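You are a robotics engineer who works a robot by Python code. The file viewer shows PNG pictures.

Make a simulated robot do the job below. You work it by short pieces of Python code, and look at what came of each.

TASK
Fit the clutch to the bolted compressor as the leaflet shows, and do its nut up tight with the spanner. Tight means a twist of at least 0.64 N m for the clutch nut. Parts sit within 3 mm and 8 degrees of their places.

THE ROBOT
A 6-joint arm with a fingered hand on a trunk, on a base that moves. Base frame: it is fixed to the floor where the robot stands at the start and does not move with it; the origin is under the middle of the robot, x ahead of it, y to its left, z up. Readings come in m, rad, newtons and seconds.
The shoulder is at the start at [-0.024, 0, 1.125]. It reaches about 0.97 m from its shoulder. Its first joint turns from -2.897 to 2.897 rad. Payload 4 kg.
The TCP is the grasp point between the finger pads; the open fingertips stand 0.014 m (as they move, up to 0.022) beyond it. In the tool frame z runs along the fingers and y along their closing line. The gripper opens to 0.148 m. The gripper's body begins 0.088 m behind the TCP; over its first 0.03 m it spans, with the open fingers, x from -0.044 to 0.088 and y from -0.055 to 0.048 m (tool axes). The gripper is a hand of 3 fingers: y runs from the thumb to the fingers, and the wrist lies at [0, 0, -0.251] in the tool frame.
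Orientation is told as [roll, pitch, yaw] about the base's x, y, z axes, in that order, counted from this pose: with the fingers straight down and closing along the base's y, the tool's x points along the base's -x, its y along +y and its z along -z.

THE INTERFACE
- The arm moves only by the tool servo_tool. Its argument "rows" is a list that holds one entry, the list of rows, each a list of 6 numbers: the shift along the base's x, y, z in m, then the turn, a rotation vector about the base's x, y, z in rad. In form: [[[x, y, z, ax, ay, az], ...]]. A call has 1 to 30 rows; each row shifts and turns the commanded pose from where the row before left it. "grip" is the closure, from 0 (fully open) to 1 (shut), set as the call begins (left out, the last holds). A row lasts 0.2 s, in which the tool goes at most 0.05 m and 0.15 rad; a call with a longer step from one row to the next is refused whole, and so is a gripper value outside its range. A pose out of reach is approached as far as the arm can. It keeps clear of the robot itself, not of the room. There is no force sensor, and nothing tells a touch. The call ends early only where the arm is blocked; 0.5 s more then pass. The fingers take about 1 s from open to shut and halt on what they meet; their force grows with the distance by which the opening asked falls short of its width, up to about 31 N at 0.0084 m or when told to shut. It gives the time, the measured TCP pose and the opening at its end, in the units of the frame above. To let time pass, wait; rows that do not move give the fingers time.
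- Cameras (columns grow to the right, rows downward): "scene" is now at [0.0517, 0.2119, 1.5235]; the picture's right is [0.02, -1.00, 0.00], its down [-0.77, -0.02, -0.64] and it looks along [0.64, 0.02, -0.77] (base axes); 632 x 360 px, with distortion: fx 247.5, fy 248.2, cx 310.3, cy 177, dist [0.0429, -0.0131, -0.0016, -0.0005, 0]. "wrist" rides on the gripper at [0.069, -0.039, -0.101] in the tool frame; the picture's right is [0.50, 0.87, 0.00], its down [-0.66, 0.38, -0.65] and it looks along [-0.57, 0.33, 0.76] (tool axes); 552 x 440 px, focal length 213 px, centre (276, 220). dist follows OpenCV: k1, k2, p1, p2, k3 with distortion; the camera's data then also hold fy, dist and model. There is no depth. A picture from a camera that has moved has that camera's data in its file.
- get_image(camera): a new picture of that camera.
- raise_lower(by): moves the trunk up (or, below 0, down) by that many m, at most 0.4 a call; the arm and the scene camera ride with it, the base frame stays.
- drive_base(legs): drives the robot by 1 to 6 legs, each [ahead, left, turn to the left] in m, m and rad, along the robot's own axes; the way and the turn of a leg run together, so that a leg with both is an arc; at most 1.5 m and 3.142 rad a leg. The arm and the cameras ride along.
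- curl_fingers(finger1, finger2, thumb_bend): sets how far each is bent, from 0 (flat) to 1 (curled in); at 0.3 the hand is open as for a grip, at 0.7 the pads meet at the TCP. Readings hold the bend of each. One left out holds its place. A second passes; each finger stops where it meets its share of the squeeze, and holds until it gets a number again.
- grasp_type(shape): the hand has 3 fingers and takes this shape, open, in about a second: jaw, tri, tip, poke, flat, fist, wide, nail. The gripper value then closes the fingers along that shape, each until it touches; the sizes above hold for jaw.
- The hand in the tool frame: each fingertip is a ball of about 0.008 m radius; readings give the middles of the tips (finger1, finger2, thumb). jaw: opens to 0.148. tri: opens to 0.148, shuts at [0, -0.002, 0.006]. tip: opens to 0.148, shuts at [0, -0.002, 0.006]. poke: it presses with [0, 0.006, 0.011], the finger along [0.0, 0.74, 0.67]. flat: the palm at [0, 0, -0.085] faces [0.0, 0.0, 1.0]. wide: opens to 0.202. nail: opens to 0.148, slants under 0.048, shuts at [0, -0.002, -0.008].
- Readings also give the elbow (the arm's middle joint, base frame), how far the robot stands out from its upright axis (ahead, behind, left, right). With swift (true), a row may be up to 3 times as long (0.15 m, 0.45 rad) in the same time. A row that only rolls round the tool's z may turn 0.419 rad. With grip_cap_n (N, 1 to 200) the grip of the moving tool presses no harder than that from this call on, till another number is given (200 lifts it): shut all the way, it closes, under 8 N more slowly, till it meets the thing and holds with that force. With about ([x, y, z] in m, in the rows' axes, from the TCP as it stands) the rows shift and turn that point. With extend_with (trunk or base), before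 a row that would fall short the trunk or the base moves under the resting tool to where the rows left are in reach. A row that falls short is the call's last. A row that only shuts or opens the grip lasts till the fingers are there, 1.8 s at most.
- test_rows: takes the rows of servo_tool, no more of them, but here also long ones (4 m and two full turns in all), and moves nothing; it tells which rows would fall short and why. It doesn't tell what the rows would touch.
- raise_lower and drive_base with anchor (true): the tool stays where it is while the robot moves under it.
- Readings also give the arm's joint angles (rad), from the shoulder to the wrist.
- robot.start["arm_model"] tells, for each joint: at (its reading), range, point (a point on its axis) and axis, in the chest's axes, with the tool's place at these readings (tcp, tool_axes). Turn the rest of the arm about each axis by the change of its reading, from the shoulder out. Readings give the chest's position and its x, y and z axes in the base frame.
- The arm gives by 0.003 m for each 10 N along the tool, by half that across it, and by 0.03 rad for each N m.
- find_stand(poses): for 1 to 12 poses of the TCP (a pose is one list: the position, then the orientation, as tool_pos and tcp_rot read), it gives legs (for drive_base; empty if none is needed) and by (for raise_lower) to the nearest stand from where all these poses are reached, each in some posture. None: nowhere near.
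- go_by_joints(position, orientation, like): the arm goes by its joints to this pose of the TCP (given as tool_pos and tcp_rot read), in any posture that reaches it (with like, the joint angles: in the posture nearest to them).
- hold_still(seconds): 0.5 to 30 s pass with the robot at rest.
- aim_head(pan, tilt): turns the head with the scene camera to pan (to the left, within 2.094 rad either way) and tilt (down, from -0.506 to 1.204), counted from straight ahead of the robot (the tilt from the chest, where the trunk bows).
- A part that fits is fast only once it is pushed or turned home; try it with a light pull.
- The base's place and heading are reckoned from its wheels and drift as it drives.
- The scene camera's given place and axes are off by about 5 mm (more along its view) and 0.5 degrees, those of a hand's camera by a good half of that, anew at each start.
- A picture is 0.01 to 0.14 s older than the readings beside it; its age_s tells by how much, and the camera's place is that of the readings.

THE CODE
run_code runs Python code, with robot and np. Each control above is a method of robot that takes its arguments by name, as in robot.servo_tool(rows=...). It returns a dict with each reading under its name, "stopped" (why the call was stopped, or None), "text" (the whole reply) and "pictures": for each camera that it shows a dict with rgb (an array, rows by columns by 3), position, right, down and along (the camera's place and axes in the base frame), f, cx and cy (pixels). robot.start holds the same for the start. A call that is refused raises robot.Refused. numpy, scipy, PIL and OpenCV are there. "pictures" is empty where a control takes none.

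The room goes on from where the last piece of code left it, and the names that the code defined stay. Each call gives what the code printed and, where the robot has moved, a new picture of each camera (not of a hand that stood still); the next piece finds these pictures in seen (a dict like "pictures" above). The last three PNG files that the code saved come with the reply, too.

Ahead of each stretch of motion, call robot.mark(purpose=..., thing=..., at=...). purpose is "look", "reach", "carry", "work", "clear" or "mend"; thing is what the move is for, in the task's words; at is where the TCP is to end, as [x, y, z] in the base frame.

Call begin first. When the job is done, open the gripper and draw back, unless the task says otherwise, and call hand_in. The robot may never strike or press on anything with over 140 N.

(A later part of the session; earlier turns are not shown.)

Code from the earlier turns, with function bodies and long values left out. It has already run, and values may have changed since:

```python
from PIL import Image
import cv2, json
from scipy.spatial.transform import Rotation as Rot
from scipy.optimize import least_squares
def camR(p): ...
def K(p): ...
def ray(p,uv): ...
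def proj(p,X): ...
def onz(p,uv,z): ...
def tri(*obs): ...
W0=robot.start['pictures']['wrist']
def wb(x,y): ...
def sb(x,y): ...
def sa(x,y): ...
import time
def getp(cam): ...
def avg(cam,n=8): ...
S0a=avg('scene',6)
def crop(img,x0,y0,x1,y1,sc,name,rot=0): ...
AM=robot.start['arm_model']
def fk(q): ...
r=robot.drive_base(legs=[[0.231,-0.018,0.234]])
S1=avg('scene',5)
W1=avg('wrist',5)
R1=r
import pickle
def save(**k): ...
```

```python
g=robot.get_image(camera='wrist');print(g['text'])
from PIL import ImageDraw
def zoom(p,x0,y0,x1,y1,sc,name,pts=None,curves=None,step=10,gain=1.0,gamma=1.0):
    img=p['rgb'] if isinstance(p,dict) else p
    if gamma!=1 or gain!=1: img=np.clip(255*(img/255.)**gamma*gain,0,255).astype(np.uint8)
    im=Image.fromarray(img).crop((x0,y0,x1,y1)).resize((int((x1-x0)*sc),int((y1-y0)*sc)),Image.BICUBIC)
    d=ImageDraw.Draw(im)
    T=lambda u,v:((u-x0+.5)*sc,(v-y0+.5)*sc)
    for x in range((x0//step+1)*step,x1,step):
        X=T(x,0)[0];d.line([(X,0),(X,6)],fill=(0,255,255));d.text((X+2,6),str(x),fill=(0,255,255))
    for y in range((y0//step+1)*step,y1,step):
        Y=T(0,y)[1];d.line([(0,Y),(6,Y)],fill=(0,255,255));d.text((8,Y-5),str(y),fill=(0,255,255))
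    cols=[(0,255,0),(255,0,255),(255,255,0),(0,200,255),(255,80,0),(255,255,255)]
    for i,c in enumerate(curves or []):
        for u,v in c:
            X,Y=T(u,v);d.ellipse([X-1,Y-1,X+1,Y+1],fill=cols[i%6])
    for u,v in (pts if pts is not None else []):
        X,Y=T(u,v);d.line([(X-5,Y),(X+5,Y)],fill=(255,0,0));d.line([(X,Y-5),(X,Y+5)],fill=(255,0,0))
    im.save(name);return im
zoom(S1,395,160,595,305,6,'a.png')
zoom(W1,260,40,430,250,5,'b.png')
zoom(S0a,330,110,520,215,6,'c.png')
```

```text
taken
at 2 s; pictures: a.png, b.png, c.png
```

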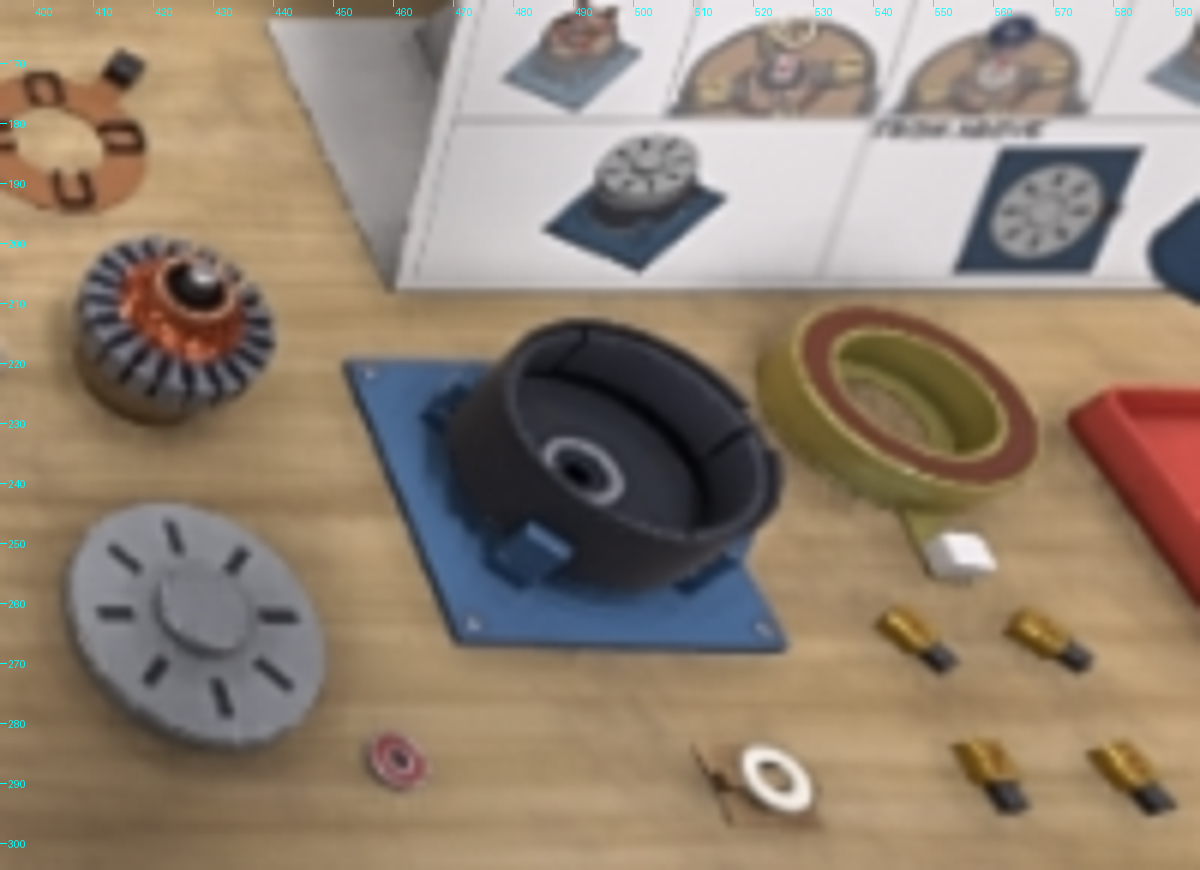

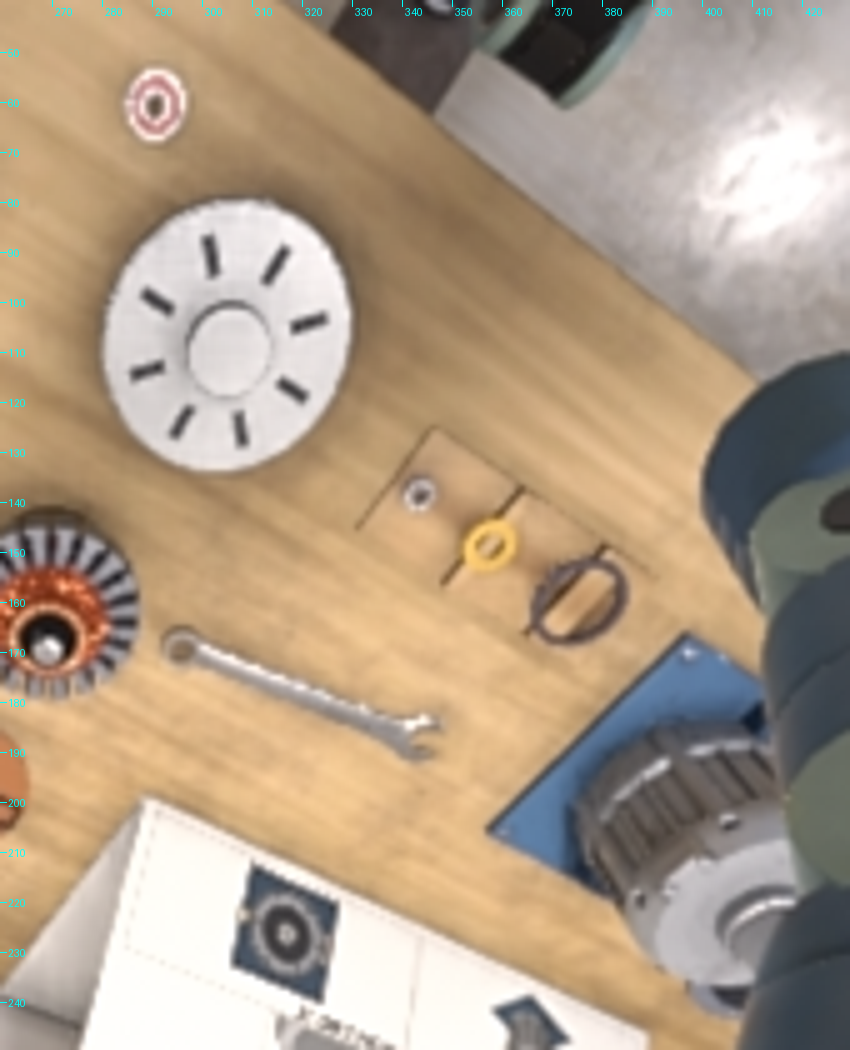

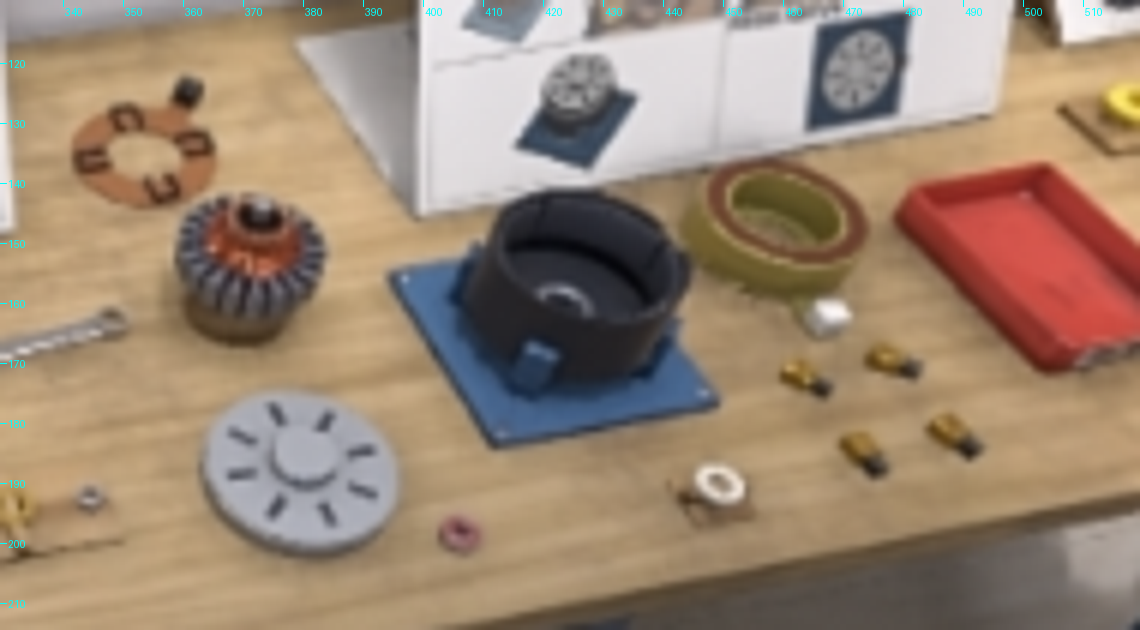

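```python
IM={'S0':S0a,'W0':W0,'S1':S1,'W1':W1}
def Z(x0,y0,sc): return lambda x,y:(x0+x/sc-.5,y0+y/sc-.5)
a1=Z(395,160,6);b1=Z(260,40,5);c0=Z(330,110,6);s1b=Z(185,185,6);w1c=Z(60,0,6);s1a=Z(232,90,8);s0a=Z(190,55,7)
OBS=[]
def ob(pt,sig=.5,**k):
    for im,uv in k.items(): OBS.append((im,pt,np.array(uv,float),sig))
ob('fanBL',S1=a1(370,372),W1=w1c(1019,791),S0=c0(404,279),W0=wb(750,577))
ob('fanFL',S1=a1(474,624),W1=w1c(1157,456),S0=c0(502,434),W0=wb(725,703))
ob('fanFR',S1=a1(764,629),W1=w1c(782,212),S0=c0(704,394),W0=wb(906,743))
ob('pink',S1=a1(399,759),W1=b1(156,105),S0=c0(460,533),W0=wb(633,754))
ob('white',S1=a1(777,778),W1=w1c(954,27),S0=c0(719,484),W0=wb(852,808))
ob('nut',S1=s1b(1179,445),W1=b1(420,494),S0=c0(90,497),W0=wb(415,623))
ob('shim',S1=s1b(1082,437),W1=b1(490,545),S0=sb(810,268))
ob('ring',S1=s1b(948,435),W1=b1(579,600),S0=sb(719,287),W0=wb(294,591))
ob('cpFR',S1=s1b(775,451),W1=b1(690,653),S0=s0a(707,1049),W0=wb(204,581))
ob('cpBR',S1=s1b(776,192),W1=b1(505,831),W0=wb(289,478))
ob('cpFL',S1=s1b(477,449),S0=s0a(406,1104))
ob('spring',S1=s1b(1242,206),W1=b1(181,646),S0=c0(113,321),W0=wb(531,531))
ob('topview',S1=s1a(884,735),W1=b1(286,933),S0=s0a(789,601),W0=wb(420,389))
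ob('leafBR',S1=s1a(1153,840),W1=b1(144,799),S0=s0a(998,652),W0=wb(530,457))
ob('leafTL',S1=s1a(50,48),S0=s0a(38,131),W1=(384.5,337.5),sig=1)
ob('leafTR',S1=s1a(1242,65),S0=s0a(951,42))
ob('shaft',S1=s1b(612,117),S0=s0a(483,697),W0=wb(98,340),sig=1)
ob('fanleafBL',S1=a1(394,290),S0=c0(417,215),W1=(209.5,144),sig=1)
ob('hub',S1=s1b(295,183),S0=s0a(152,903))
ob('pul',S1=s1b(209,472),S0=sb(190,405))
def adj(p,m,n=None,o=None):
    R=camR(p).T;c=np.array(p['position'],float)
    c=c+R@m[:3];R=R@Rot.from_rotvec(m[3:]).as_matrix()
    if n is not None: c=c+n[:3];R=Rot.from_rotvec(n[3:]).as_matrix()@R
    if o is not None:
        Q=Rot.from_rotvec([0,0,o[2]]).as_matrix();c=Q@c+[o[0],o[1],0];R=Q@R
    q=dict(p);q['position']=c;q['right'],q['down'],q['along']=R.T;return q
def pin(p,X):
    Y=(np.atleast_2d(X)-p['position'])@np.array([p['right'],p['down'],p['along']]).T
    x=Y[:,0]/Y[:,2];y=Y[:,1]/Y[:,2]
    if 'dist' in p:
        k1,k2,p1,p2,k3=p['dist'];r2=x*x+y*y;g=1+k1*r2+k2*r2*r2
        x,y=x*g+2*p1*x*y+p2*(r2+2*x*x),y*g+p1*(r2+2*y*y)+2*p2*x*y
    return np.c_[p['f']*x+p['cx'],p.get('fy',p['f'])*y+p['cy']]
class Fit:
    def __init__(s): s.n={};s.x=[];s.pr=[]
    def add(s,k,v,sig=None,mean=None):
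        v=np.atleast_1d(np.array(v,float));s.n[k]=slice(len(s.x),len(s.x)+len(v));s.x+=list(v)
        if sig is not None: s.pr.append((k,v.copy() if mean is None else np.array(mean,float),np.array(sig,float)))
    def solve(s,f,loss='soft_l1'):
        def res(x):
            P={k:x[i] for k,i in s.n.items()}
            return np.concatenate([np.ravel(a) for a in f(P)]+[(P[k]-m)/g for k,m,g in s.pr])
        o=least_squares(res,np.array(s.x),x_scale=1e-3,loss=loss,f_scale=2.)
        s.x=list(o.x);s.P={k:o.x[i] for k,i in s.n.items()}
        C=np.linalg.pinv(o.jac.T@o.jac);s.sd={k:np.sqrt(np.diag(C))[i] for k,i in s.n.items()};s.o=o;return s.P
F=Fit();F.add('mS',np.zeros(6),[.004,.004,.007,.006,.006,.006]);F.add('mW',np.zeros(6),[.0025,.0025,.004,.004,.004,.004]);F.add('odo',np.zeros(3),[.005,.005,.008])
for k in IM:F.add('n'+k,np.zeros(6),[.0006]*3+[.0012]*3)
names=sorted({o[1] for o in OBS})
for n in names:F.add(n,tri(*[(IM[o[0]],o[2]) for o in OBS if o[1]==n])[0])
F.add('zpl',.85)
def cams(P): return {k:adj(IM[k],P['m'+k[0]],P['n'+k],P['odo'] if k in('S0','W0') else None) for k in IM}
def f(P):
    C=cams(P);out=[(pin(C[i],P[n])[0]-uv)/g for i,n,uv,g in OBS]
    out+=[(P[n][2]-P['zpl'])/.0005 for n in names if n[:2]=='cp' or n in('fanBL','fanFL','fanFR')]
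    return out
P=F.solve(f);C=cams(P)
for k in P:print(k,P[k],F.sd[k])
print([(i,n,np.round(pin(C[i],P[n])[0]-uv,1)) for i,n,uv,g in OBS if np.linalg.norm(pin(C[i],P[n])[0]-uv)>.7])
```

```text
mS [ 0.0023  0.004  -0.0033 -0.005   0.0075 -0.0004] [0.0038 0.0034 0.0046 0.0039 0.0044 0.0034]
mW [-0.      0.0016  0.0013 -0.002   0.0022  0.0018] [0.0025 0.0025 0.0036 0.0032 0.0035 0.0034]
odo [-0.0035  0.0003 -0.0014] [0.003  0.0021 0.0024]
nS0 [ 0.0001 -0.      0.     -0.0002 -0.0003 -0.0002] [0.0006 0.0006 0.0006 0.0011 0.0011 0.0011]
nW0 [-0.0001  0.     -0.0001  0.      0.0005  0.0003] [0.0006 0.0006 0.0006 0.0011 0.0011 0.0012]
nS1 [-0.0002 -0.     -0.0001 -0.0002  0.0005  0.    ] [0.0006 0.0006 0.0006 0.0011 0.0011 0.0011]
nW1 [ 0.0002  0.      0.0002  0.0004 -0.0005 -0.0003] [0.0006 0.0006 0.0006 0.0011 0.0012 0.0011]
cpBR [0.6124 0.3092 0.8625] [0.0041 0.0052 0.0071]
cpFL [0.4485 0.408  0.8626] [0.0037 0.006  0.0071]
cpFR [0.4807 0.2779 0.8627] [0.0035 0.0047 0.0071]
fanBL [ 0.7039 -0.1057  0.8627] [0.0046 0.0034 0.0071]
fanFL [ 0.5818 -0.1356  0.8626] [0.0037 0.0033 0.0071]
fanFR [ 0.6124 -0.2575  0.8627] [0.0039 0.0042 0.0071]
fanleafBL [ 0.7604 -0.1239  0.8631] [0.0063 0.0039 0.0091]
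hub [0.5499 0.5438 0.8723] [0.0072 0.0089 0.012 ]
leafBR [0.7464 0.134  0.86  ] [0.0051 0.0039 0.0075]
leafTL [0.7901 0.5829 1.1211] [0.0068 0.0087 0.0057]
leafTR [0.8744 0.1718 1.1316] [0.0182 0.0042 0.0108]
nut [0.5298 0.1021 0.8645] [0.0035 0.0034 0.007 ]
pink [ 0.5124 -0.0969  0.8614] [0.0034 0.0031 0.007 ]
pul [0.4034 0.5094 0.8865] [0.0049 0.0076 0.0101]
ring [0.5059 0.2039 0.8684] [0.0035 0.004  0.0071]
shaft [0.5301 0.3592 1.0329] [0.0045 0.0056 0.0064]
shim [0.5206 0.1453 0.8697] [0.0035 0.0036 0.007 ]
spring [0.664  0.0789 0.8613] [0.0043 0.0035 0.0073]
topview [0.7399 0.2486 0.8992] [0.005  0.0047 0.0071]
white [ 0.5423 -0.2403  0.8694] [0.0035 0.0039 0.0072]
zpl [0.8626] [0.0071]
[('W1', 'leafTL', array([-0.2,  1. ]))]
at 2 s; pictures: none, as the robot has not moved
```

```python
from scipy.ndimage import map_coordinates,gaussian_filter1d
def circ(c,r,a=None,n=None):
    if a is None:a=np.linspace(0,2*np.pi,120,endpoint=False)
    X=np.c_[r*np.cos(a),r*np.sin(a),0*a]
    if n is not None: X=Rot.from_rotvec([n[0],n[1],0]).apply(X)
    return X+np.array(c[:3])
def edges(p,c,r,pol,ch=None,w=3,a=None,thr=4,n=None):
    # pol +1: brighter outward
    if a is None:a=np.linspace(0,2*np.pi,90,endpoint=False)
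    img=p.get('rgbf',p['rgb']).astype(float);I=img@np.array(ch if ch is not None else[1/3]*3)
    u=pin(p,circ(c,r,a,n));t=pin(p,circ(c,r,a+.01,n))-u;o=pin(p,circ(c,r*1.02,a,n))-u
    nn=np.c_[t[:,1],-t[:,0]];nn/=np.linalg.norm(nn,axis=1)[:,None];nn*=np.sign((nn*o).sum(1))[:,None]
    s=np.arange(-w-1,w+1.01,.1);out=[]
    for U,N in zip(u,nn):
        Q=U+s[:,None]*N
        if Q.min()<0 or Q[:,0].max()>I.shape[1]-1 or Q[:,1].max()>I.shape[0]-1:continue
        v=map_coordinates(I,[Q[:,1],Q[:,0]],order=1);g=gaussian_filter1d(v,5,order=1,mode='nearest')*10
        g=g*pol if pol else abs(g)
        k=10+np.argmax(g[10:-10])
        if g[k]>thr and 10<k<len(s)-11:out.append(Q[k])
    return np.array(out).reshape(-1,2)
def cres(p,E,c,r,n=None):
    # px distance of edge points E from projected circle
    Rm=np.array([p['right'],p['down'],p['along']])
    if 'dist' in p: xy=cv2.undistortPoints(E[:,None].astype(float),K(p),np.array(p['dist'],float))[:,0]
    else: xy=(E-[p['cx'],p['cy']])/p['f']
    V=np.c_[xy,np.ones(len(xy))]@Rm;o=p['position']-np.array(c[:3])
    if n is not None: Q=Rot.from_rotvec([n[0],n[1],0]).as_matrix();V=V@Q;o=o@Q
    X=o+V*(-o[2]/V[:,2])[:,None];a=np.arctan2(X[:,1],X[:,0])
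    u=pin(p,circ(c,r,a,n));t=pin(p,circ(c,r,a+.002,n))-u
    nn=np.c_[t[:,1],-t[:,0]];nn/=np.linalg.norm(nn,axis=1)[:,None]
    return ((E-u)*nn).sum(1)
cc,e=tri((C['W1'],w1c(303,362)),(C['S1'],a1(918,394)));print(cc,e)
def fitc(items,c,rs,it=2,w=3,fixz=None):
    # items: (cam,ridx,pol,ch,angles)
    x=np.r_[c,rs]
    for i in range(it):
        Es=[edges(p,x[:3],x[3+k],pol,ch,w if i==0 else 1.5,a) for p,k,pol,ch,a in items]
        g=lambda x:np.concatenate([cres(p,E,x[:3],x[3+k]) for (p,k,_,_,_),E in zip(items,Es) if len(E)]+([[(x[2]-fixz)*1e5]] if fixz else []))
        o=least_squares(g,x,x_scale=1e-3,loss='cauchy',f_scale=.3);x=o.x
    print('fit',x,'n',[len(E) for E in Es],'med',np.median(abs(o.fun)).round(3));return x,Es
G=[0,1,0]
x,Es=fitc([(C['W1'],0,1,G,None),(C['W1'],1,-1,G,None),(C['S1'],0,1,G,None),(C['S1'],1,-1,G,None)],cc,[.044,.034],3)
coil=x
zoom(W1,60,0,180,110,9,'a.png',curves=Es[:2]+[pin(C['W1'],circ(x[:3]-[0,0,.024],.047))])
pl,e=tri((C['W1'],w1c(392,117)),(C['S1'],a1(963,548)));print('plug',pl,e,np.degrees(np.arctan2(*(pl-x[:3])[[1,0]])),np.linalg.norm((pl-x[:3])[:2]))
print('leaf base',onz(C['W1'],w1c(0,425),.857),onz(C['W1'],w1c(850,838),.857))
print('tray',tri((C['W1'],w1c(15,190)),(C['S1'],a1(1107,390))))
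print('fan',tri((C['W1'],w1c(900,550)),(C['S1'],a1(583,471))))
```

```text
[ 0.7416 -0.3422  0.8836] [0.0012, 0.0012]
fit [ 0.7423 -0.3398  0.8861  0.0463  0.0354] n [90, 90, 90, 90] med 0.1
plug [ 0.669  -0.3457  0.8725] [0.0014, 0.0014] -175.43510744062957 0.07351923919244081
leaf base [ 0.8404 -0.4214  0.857 ] [ 0.768  -0.1443  0.857 ]
tray (array([ 0.7414, -0.3984,  0.9128]), [0.0019, 0.0019])
fan (array([ 0.6576, -0.1817,  0.8861]), [0.0002, 0.0002])
at 2 s; pictures: a.png
```

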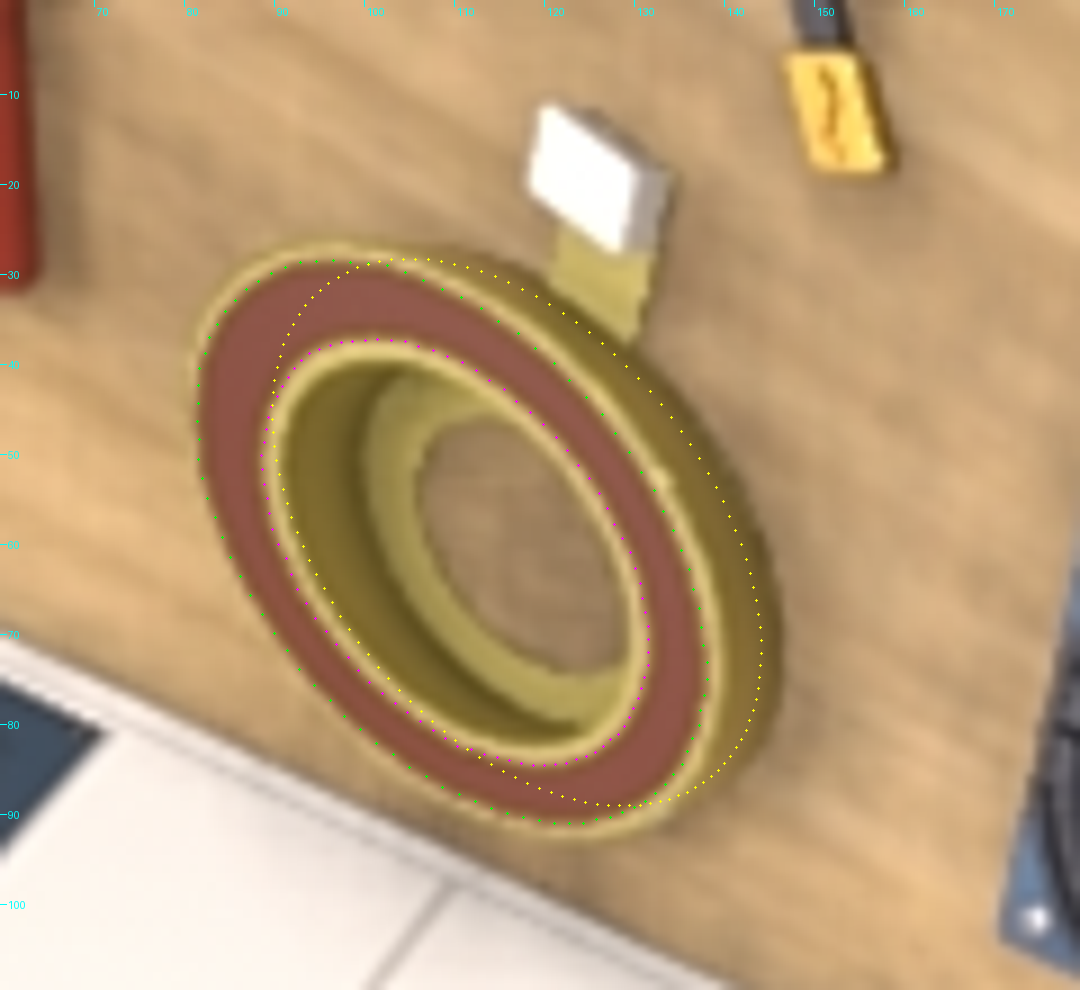

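```python
from scipy.interpolate import CubicSpline,PchipInterpolator
R0=np.diag([-1.,1,-1])
def Rt(rpy): return Rot.from_euler('xyz',rpy).as_matrix()@R0
rad=np.radians;deg=np.degrees
cmd={'p':np.array([0.562,-0.0902,1.276]),'R':Rot.from_euler('xyz',[0,0,.232])}
LOG=[];last=r
def show(r):
    e=(Rot.from_euler('xyz',r['tcp_rot'])*cmd['R'].inv()).as_rotvec()
    print('t',r['t'],'pos',r['tool_pos'],'rot',r['tcp_rot'],'w',r['width'],'stopped',r['stopped'])
    print('  cmd',cmd['p'],'yaw',deg(cmd['R'].as_euler('xyz')).round(2),'err mm',((np.array(r['tool_pos'])-cmd['p'])*1e3).round(1),'mrad',(e*1e3).round(0))
    print('  bend',r['bend'],'tips',r['fingertips'],'\n  q',r['joint angles'],'chest',r['chest position'])
def plan(wps,v=.045,w=.14,ease=2.5):
    # wps: list of (pos, yaw_deg or Rotation or None); smooth curve, eased at both ends
    Pp=[cmd['p']];Rr=[cmd['R']]
    for p,y in wps:
        Pp.append(np.array(p,float));Rr.append(Rr[-1] if y is None else y if isinstance(y,Rot) else Rot.from_euler('z',rad(y)))
    Pp=np.array(Pp);rv=np.cumsum([np.zeros(3)]+[(b*a.inv()).as_rotvec() for a,b in zip(Rr,Rr[1:])],0)
    d=np.maximum(np.maximum(np.linalg.norm(np.diff(Pp,axis=0),axis=1)/v,np.linalg.norm(np.diff(rv,axis=0),axis=1)/w),1e-6)
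    T=np.r_[0,np.cumsum(d)];sp=PchipInterpolator(T,np.c_[Pp,rv]);tt=np.linspace(0,T[-1],600);Y=sp(tt)
    L=np.r_[0,np.cumsum(np.maximum(np.maximum(np.linalg.norm(np.diff(Y[:,:3],axis=0),axis=1)/v,np.linalg.norm(np.diff(Y[:,3:],axis=0),axis=1)/w),1e-12))]
    n=1
    while True:
        k=np.arange(n)+.5;wt=np.minimum(1,np.minimum(k,n-k)/ease+.1) if ease else np.ones(n)
        if wt.sum()>=L[-1]:break
        n+=1
    Ys=sp(np.interp(np.cumsum(wt)/wt.sum()*L[-1],L,tt))
    rows=[];p=cmd['p'];R=cmd['R']
    for i,y in enumerate(Ys):
        Rn=Rr[-1] if i==n-1 else Rot.from_rotvec(y[3:])*cmd['R']
        rows.append(list(map(float,np.r_[y[:3]-p,(Rn*R.inv()).as_rotvec()])));p=y[:3];R=Rn
    return rows
def run(rows,quiet=False,**k):
    global last
    r=robot.servo_tool(rows=[rows],**k)
    for w in rows: cmd['p']=cmd['p']+np.array(w[:3]);cmd['R']=Rot.from_rotvec(w[3:])*cmd['R']
    last=r;LOG.append((cmd['p'].copy(),cmd['R'],{a:b for a,b in r.items() if a!='pictures'}))
    if not quiet or r['stopped']:show(r)
    return r
def go(wps,v=.045,w=.14,ease=2.5,**k): return run(plan(wps,v,w,ease),**k)
def snap(name,n=4,scene=True):
    for c,cam in(('W','wrist'),('S','scene')):
        if c=='S' and not scene:continue
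        p=avg(cam,n if c=='W' else 2);p['cmd']=(cmd['p'].copy(),cmd['R']);p['rd']={a:b for a,b in last.items() if a!='pictures'};IM[c+name]=p;save(**{c+name:p})
rows=plan([([0.715,-0.315,1.06],-42),([0.742,-0.34,0.96],-48)])
print(len(rows));print(robot.test_rows(rows=[rows+[[0,0,-.075,0,0,0]]])['text'])
```

```text
13
every row is in reach
fingertips at the last pose, as now bent (base frame): [[0.724, -0.26, 0.878], [0.819, -0.365, 0.878], [0.68, -0.395, 0.878]]
at 2 s; pictures: scene, wrist
```

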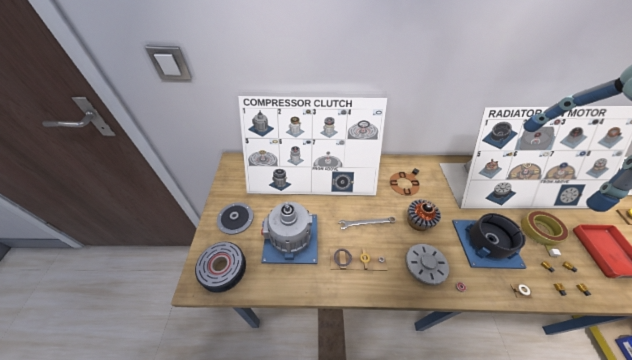

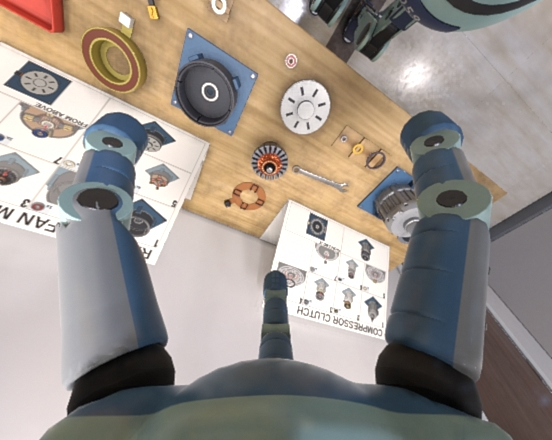

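```python
robot.mark(purpose="reach",thing="clutch coil",at=[0.742,-0.34,0.887])
r=run(rows,grip=0.18)
snap('2')
```

```text
t 5.2 pos [0.7408, -0.3404, 0.9578] rot [-0.006, -0.001, -0.834] w 0.1191 stopped None
  cmd [ 0.742 -0.34   0.96 ] yaw [  0.   0. -48.] err mm [-1.2 -0.4 -2.2] mrad [-5.  4.  4.]
  bend [0.37, 0.37, 0.38] tips [[0.0593, 0.0336, 0.0056], [-0.0591, 0.0341, 0.0067], [-0.0008, -0.0685, 0.0058]] 
  q [0.822, 0.789, 0.0, 1.173, 0.105, 1.093, -1.37] chest [0.178, -0.0015, 1.129]
at 5 s; pictures: scene, wrist
```

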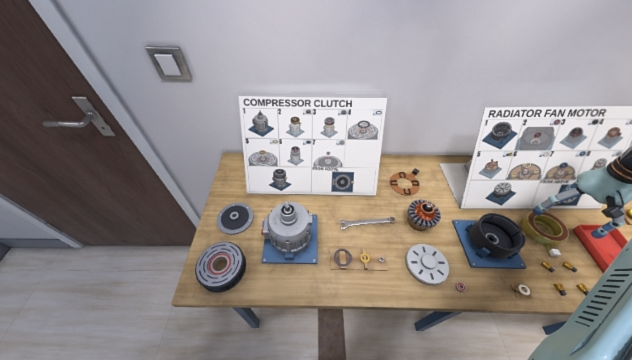

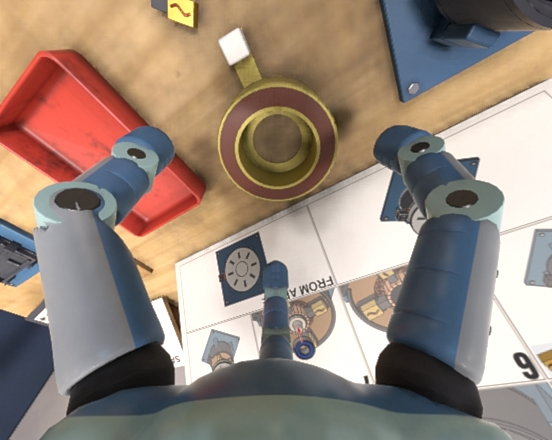

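```python
CE=[]  # (img, circle name, edge points)
CIRC={} # name -> (axis name, z name, r name)
VAL={k:v.copy() for k,v in P.items()}
def cget(P,n):
    a,z,r_=CIRC[n];return np.r_[P[a][:2],P[z][0]],P[r_][0]
def defc(n,axis,c,r_,z=None,rn=None):
    z=z or 'z_'+n;rn=rn or 'r_'+n;CIRC[n]=(axis,z,rn)
    VAL.setdefault(axis,np.array(c[:2],float));VAL.setdefault(z,np.array([c[2]],float));VAL.setdefault(rn,np.array([r_],float))
def cam(k,P=None):
    P=P or VAL
    return adj(IM[k],P['m'+k[0]],P.get('n'+k),P['odo'] if k in('S0','W0') else None)
def addE(im,n,E):
    CE[:]=[e for e in CE if (e[0],e[1])!=(im,n)]
    if len(E):CE.append((im,n,E))
EXTRA=[]
def bundle(pr=True):
    global F
    F=Fit();F.add('mS',VAL['mS'],[.004,.004,.007,.006,.006,.006],np.zeros(6));F.add('mW',VAL['mW'],[.0025,.0025,.004,.004,.004,.004],np.zeros(6));F.add('odo',VAL['odo'],[.005,.005,.008],np.zeros(3))
    ims=sorted({o[0] for o in OBS}|{e[0] for e in CE})
    for k in ims:F.add('n'+k,VAL.get('n'+k,np.zeros(6)),[.0006]*3+[.0015]*3,np.zeros(6))
    names=sorted({o[1] for o in OBS})
    for n in names:
        if n not in VAL: VAL[n]=tri(*[(cam(o[0]),o[2]) for o in OBS if o[1]==n])[0]
        F.add(n,VAL[n])
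    F.add('zpl',VAL['zpl'])
    for k in sorted({k for e in CE for k in CIRC[e[1]]}):F.add(k,VAL[k],.05)
    def f(P):
        C={k:cam(k,P) for k in ims};out=[(pin(C[i],P[n])[0]-uv)/g for i,n,uv,g in OBS]
        out+=[(P[n][2]-P['zpl'])/.0005 for n in names if n[:2]=='cp' or n in('fanBL','fanFL','fanFR','fanBR')]
        out+=[cres(C[i],E,*cget(P,n))/(.2*np.sqrt(max(len(E),6)/6)) for i,n,E in CE]
        out+=[e(P) for e in EXTRA]
        return out
    VAL.update(F.solve(f))
    if pr:
        for k in ['mS','mW','zpl']+[k for k in F.n if k[:2] in('z_','r_','a_')]:print(k,VAL[k],F.sd[k])
        print([(i,n,np.round(pin(cam(i),VAL[n])[0]-uv,1)) for i,n,uv,g in OBS if np.linalg.norm(pin(cam(i),VAL[n])[0]-uv)>.9])
        print([(i,n,round(float(np.median(abs(cres(cam(i),E,*cget(VAL,n))))),2)) for i,n,E in CE])
defc('coilO','a_coil',coil[:3],coil[3],'z_coil');defc('coilI','a_coil',coil[:3],coil[4],'z_coil')
for im,n,E in zip(['W1','W1','S1','S1'],['coilO','coilI']*2,Es):addE(im,n,E)
c2=cam('W2');c=onz(c2,(278,144),.886);print(c)
x,E2=fitc([(c2,0,1,G,None),(c2,1,-1,G,None)],np.r_[coil[:3]],coil[3:],3,w=5,fixz=.886)
addE('W2','coilO',E2[0]);addE('W2','coilI',E2[1])
ob('fanBR',W1=w1c(690,611),W2=(413,88),sig=.7)
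ob('fantop',S1=a1(1047,209),W1=(36,78.5),W2=(243,268.5),S0=c0(859,69),sig=.8)
ob('plug',W1=w1c(392,117),S1=a1(963,548),W2=(234,46),sig=1)
t0=time.time();bundle();print(time.time()-t0,VAL['plug'])
zoom(IM['W2'],190,10,430,290,4,'a.png',curves=E2,pts=[o[2] for o in OBS if o[0]=='W2'])
```

```text
[ 0.7329 -0.3359  0.886 ]
fit [ 0.7396 -0.3388  0.886   0.0479  0.0358] n [90, 90] med 0.1
mS [ 0.0071  0.0031 -0.0015 -0.0059  0.0068  0.0008] [0.0033 0.003  0.0036 0.0035 0.0034 0.0031]
mW [ 0.002   0.0012  0.0006 -0.003   0.0025  0.0026] [0.0016 0.0021 0.0026 0.0027 0.0029 0.0029]
zpl [0.8708] [0.0036]
a_coil [ 0.737  -0.3357] [0.0018 0.0015]
r_coilI [0.0345] [0.0002]
r_coilO [0.046] [0.0002]
z_coil [0.8929] [0.0033]
[('W1', 'leafTL', array([-0.2,  1. ])), ('W1', 'fantop', array([1.9, 3.3])), ('W2', 'fantop', array([-3. ,  0.5])), ('S1', 'plug', array([0.5, 0.8]))]
[('W1', 'coilO', 0.18), ('W1', 'coilI', 0.2), ('S1', 'coilO', 0.13), ('S1', 'coilI', 0.28), ('W2', 'coilO', 0.1), ('W2', 'coilI', 0.12)]
18.89373230934143 [ 0.6648 -0.3426  0.8779]
at 5 s; pictures: a.png
```

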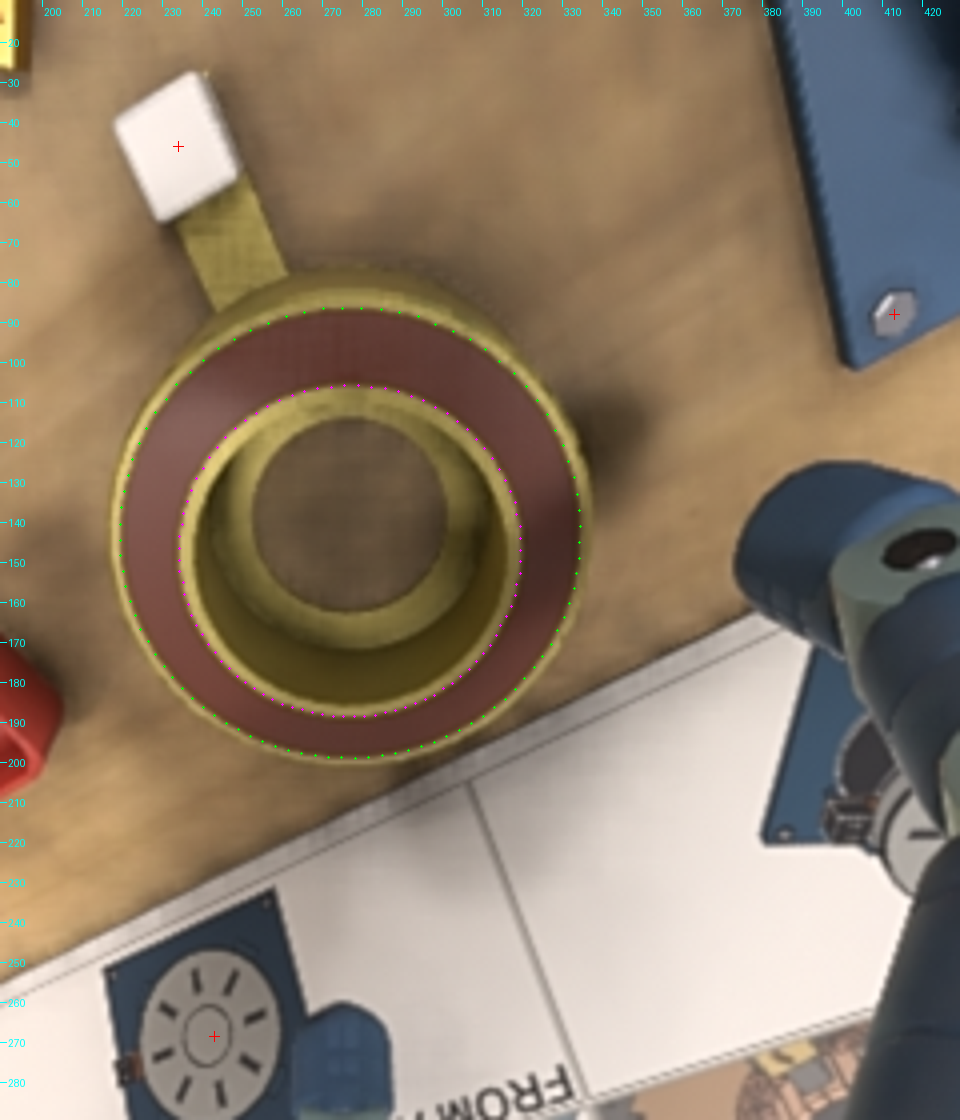

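```python
OBS[:]=[o for o in OBS if not(o[1]=='fantop' and o[0]=='W1')]
IM['W0']['rd']=robot.start;IM['W1']['rd']=R1
for k in('W0','W1','W2'):
    p=IM[k];R=Rt(p['rd']['tcp_rot']);print(k,R.T@(p['position']-p['rd']['tool_pos']),(camR(p)@R).ravel())
for k in('S0','S1','S2'):print(IM[k]['position'],IM[k]['along'],IM[k]['right'])
print({k:v for k,v in r['pictures']['wrist'].items() if k!='rgb'} if r['pictures'] else None, IM['W2']['position'])
def fkb(rd):
    p,R,_=fk(rd['joint angles']);A=np.array(rd['chest axes']).T;U,_,V=np.linalg.svd(A);A=U@V
    return A@p+rd['chest position'],Rot.from_matrix(A@R@R0.T).as_euler('xyz')
for rd in(robot.start,R1,r):print(fkb(rd),rd['tool_pos'],rd['tcp_rot'])
bundle()
```

```text
W0 [ 0.0675 -0.0403 -0.1017] [ 0.4986  0.8668 -0.0011 -0.6564  0.3767 -0.6536 -0.5662  0.3267  0.7568]
W1 [ 0.0692 -0.0411 -0.1008] [ 0.4998  0.8661 -0.0001 -0.657   0.379  -0.6517 -0.5644  0.3258  0.7584]
W2 [ 0.068  -0.0395 -0.1017] [ 0.5007  0.8656 -0.0021 -0.6555  0.3776 -0.654  -0.5653  0.3288  0.7565]
[0.0517 0.2119 1.5235] [ 0.6435  0.0158 -0.7653] [ 0.0245 -0.9997  0.    ]
[0.2331 0.2296 1.5235] [ 0.6218  0.164  -0.7658] [ 0.2549 -0.967  -0.0002]
[0.2323 0.2295 1.5235] [ 0.6224  0.1642 -0.7653] [ 0.2551 -0.9669  0.    ]
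None [ 0.6662 -0.3161  1.0597]
(array([ 0.2978, -0.175 ,  1.2747]), array([-0.001 , -0.0002, -0.0004])) [0.2976, -0.1755, 1.2761] [-0.001, -0.001, 0.0]
(array([ 0.5616, -0.0907,  1.2745]), array([-0.0009,  0.0005,  0.2328])) [0.562, -0.0902, 1.2759] [0.002, -0.002, 0.233]
(array([ 0.7415, -0.3396,  0.9569]), array([-0.0041,  0.0007, -0.8336])) [0.7408, -0.3404, 0.9578] [-0.006, -0.001, -0.834]
mS [ 0.0073  0.0026 -0.0013 -0.0063  0.0064  0.0009] [0.0034 0.003  0.0036 0.0035 0.0034 0.0031]
mW [ 0.0022  0.0012  0.0009 -0.0031  0.0023  0.0023] [0.0016 0.0021 0.0026 0.0027 0.0029 0.0029]
zpl [0.8707] [0.0036]
a_coil [ 0.7373 -0.3356] [0.0018 0.0015]
r_coilI [0.0345] [0.0002]
r_coilO [0.046] [0.0002]
z_coil [0.8927] [0.0033]
[('W1', 'leafTL', array([-0.2,  1. ])), ('S1', 'plug', array([0.5, 0.8]))]
[('W1', 'coilO', 0.17), ('W1', 'coilI', 0.2), ('S1', 'coilO', 0.14), ('S1', 'coilI', 0.28), ('W2', 'coilO', 0.11), ('W2', 'coilI', 0.13)]
at 5 s; pictures: none, as the robot has not moved
```

```python
cT=np.array([0.0685,-0.0398,-0.1013]);RcT=np.array([[0.5,0.8660,0],[-0.6563,0.3785,-0.6531],[-0.5656,0.3268,0.7572]]);U,_,V=np.linalg.svd(RcT);RcT=U@V
def toolcam():
    p=dict(position=cT,right=RcT[0],down=RcT[1],along=RcT[2],f=213.4,cx=276.,cy=220.);return adj(p,VAL['mW'])
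tc=toolcam()
for nm,uv,ang,off in[('f1 j1',(462,198),30,.011),('f1 j2',(420,148),30,.009),('th j1',(78,200),-90,.011),('th j2',(135,152),-90,.009)]:
    e=np.array([np.cos(rad(ang)),np.sin(rad(ang)),0]);n=np.array([-e[1],e[0],0]);n*=np.sign(n@cT)
    o,v=ray(tc,uv);X=o+v*(off-n@o)/(n@v);print(nm,X@e,X[2])
print(pin(tc,np.array(r['fingertips'])))
c2=cam('W2');A=onz(c2,(190,259),.865);B=onz(c2,(377,162),.865);n=np.array([B[1]-A[1],A[0]-B[0]]);n/=np.linalg.norm(n);print(A,B,n,(A[:2]-VAL['a_coil'])@n,VAL['fantop'],(VAL['fantop'][:2]-VAL['a_coil'])@n)
zoom(IM['W2'],0,100,552,440,2.2,'a.png',pts=pin(tc,np.array(r['fingertips'])),step=20)
```

```text
f1 j1 0.06820869699394723 -0.053040170342202514
f1 j2 0.07289657869156822 -0.02003317528421221
th j1 0.06726361427187963 -0.05291741329333908
th j2 0.06837812269259136 -0.018091020992156245
[[386.1803 146.4212]
 [273.1986 267.403 ]
 [155.3684 148.5498]]
[ 0.8619 -0.5059  0.865 ] [ 0.7876 -0.2491  0.865 ] [0.9606 0.2778] 0.07236342970265426 [ 0.8498 -0.4123  0.9112] 0.08680303604147181
at 5 s; pictures: a.png
```

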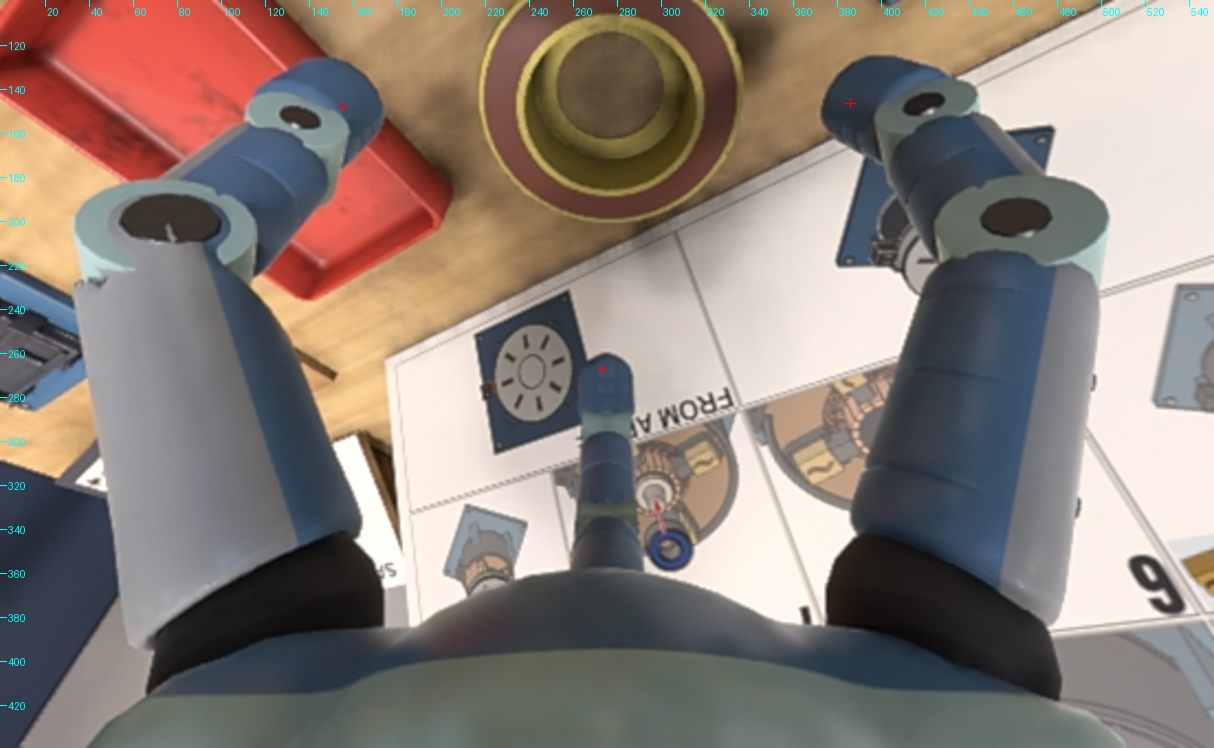

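```python
r=go([([0.738,-0.3356,0.925],None),([0.738,-0.3356,0.888],None)],v=.025,ease=1.5)
r=run([[0]*6],grip=0.6)
snap('3')
```

```text
t 6.5 pos [0.7377, -0.3357, 0.8864] rot [-0.004, -0.001, -0.833] w 0.1191 stopped None
  cmd [ 0.738  -0.3356  0.888 ] yaw [  0.   0. -48.] err mm [-0.3 -0.1 -1.6] mrad [-3.  2.  5.]
  bend [0.37, 0.37, 0.38] tips [[0.0593, 0.0336, 0.0056], [-0.0591, 0.0341, 0.0067], [-0.0008, -0.0685, 0.0058]] 
  q [0.812, 0.869, 0.0, 1.236, 0.113, 0.949, -1.379] chest [0.1781, -0.0015, 1.129]
t 7.6 pos [0.7374, -0.337, 0.8871] rot [-0.006, -0.001, -0.833] w 0.0893 stopped None
  cmd [ 0.738  -0.3356  0.888 ] yaw [  0.   0. -48.] err mm [-0.6 -1.4 -0.9] mrad [-5.  4.  5.]
  bend [0.46, 0.47, 0.45] tips [[0.0456, 0.0253, 0.0055], [-0.0457, 0.0253, 0.0063], [-0.0007, -0.0537, 0.0066]] 
  q [0.812, 0.871, 0.0, 1.23, 0.112, 0.951, -1.375] chest [0.1782, -0.0013, 1.129]
at 8 s; pictures: scene, wrist
```

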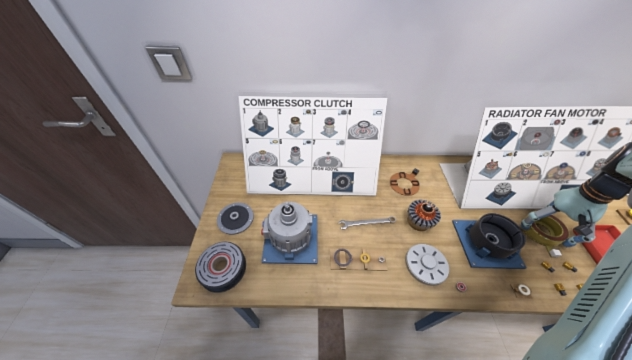

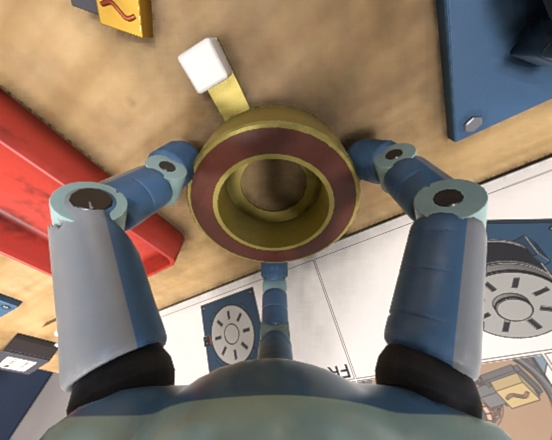

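```python
c3=cam('W3')
x,E3=fitc([(c3,0,1,G,None),(c3,1,-1,G,None)],np.r_[VAL['a_coil'],VAL['z_coil']],[.046,.0345],3,w=5,fixz=VAL['z_coil'][0])
defc('coilO3','a_coil3',x[:3],0,'z_coil','r_coilO');defc('coilI3','a_coil3',x[:3],0,'z_coil','r_coilI')
addE('W3','coilO3',E3[0]);addE('W3','coilI3',E3[1])
zoom(IM['W3'],160,20,500,290,3.6,'a.png',curves=E3)
zoom(IM['W3'],430,190,552,370,6,'b.png')
zoom(S1,250,195,325,270,14,'c.png',step=5)
```

```text
fit [ 0.7366 -0.3369  0.8927  0.046   0.0342] n [89, 90] med 0.105
at 8 s; pictures: a.png, b.png, c.png
```

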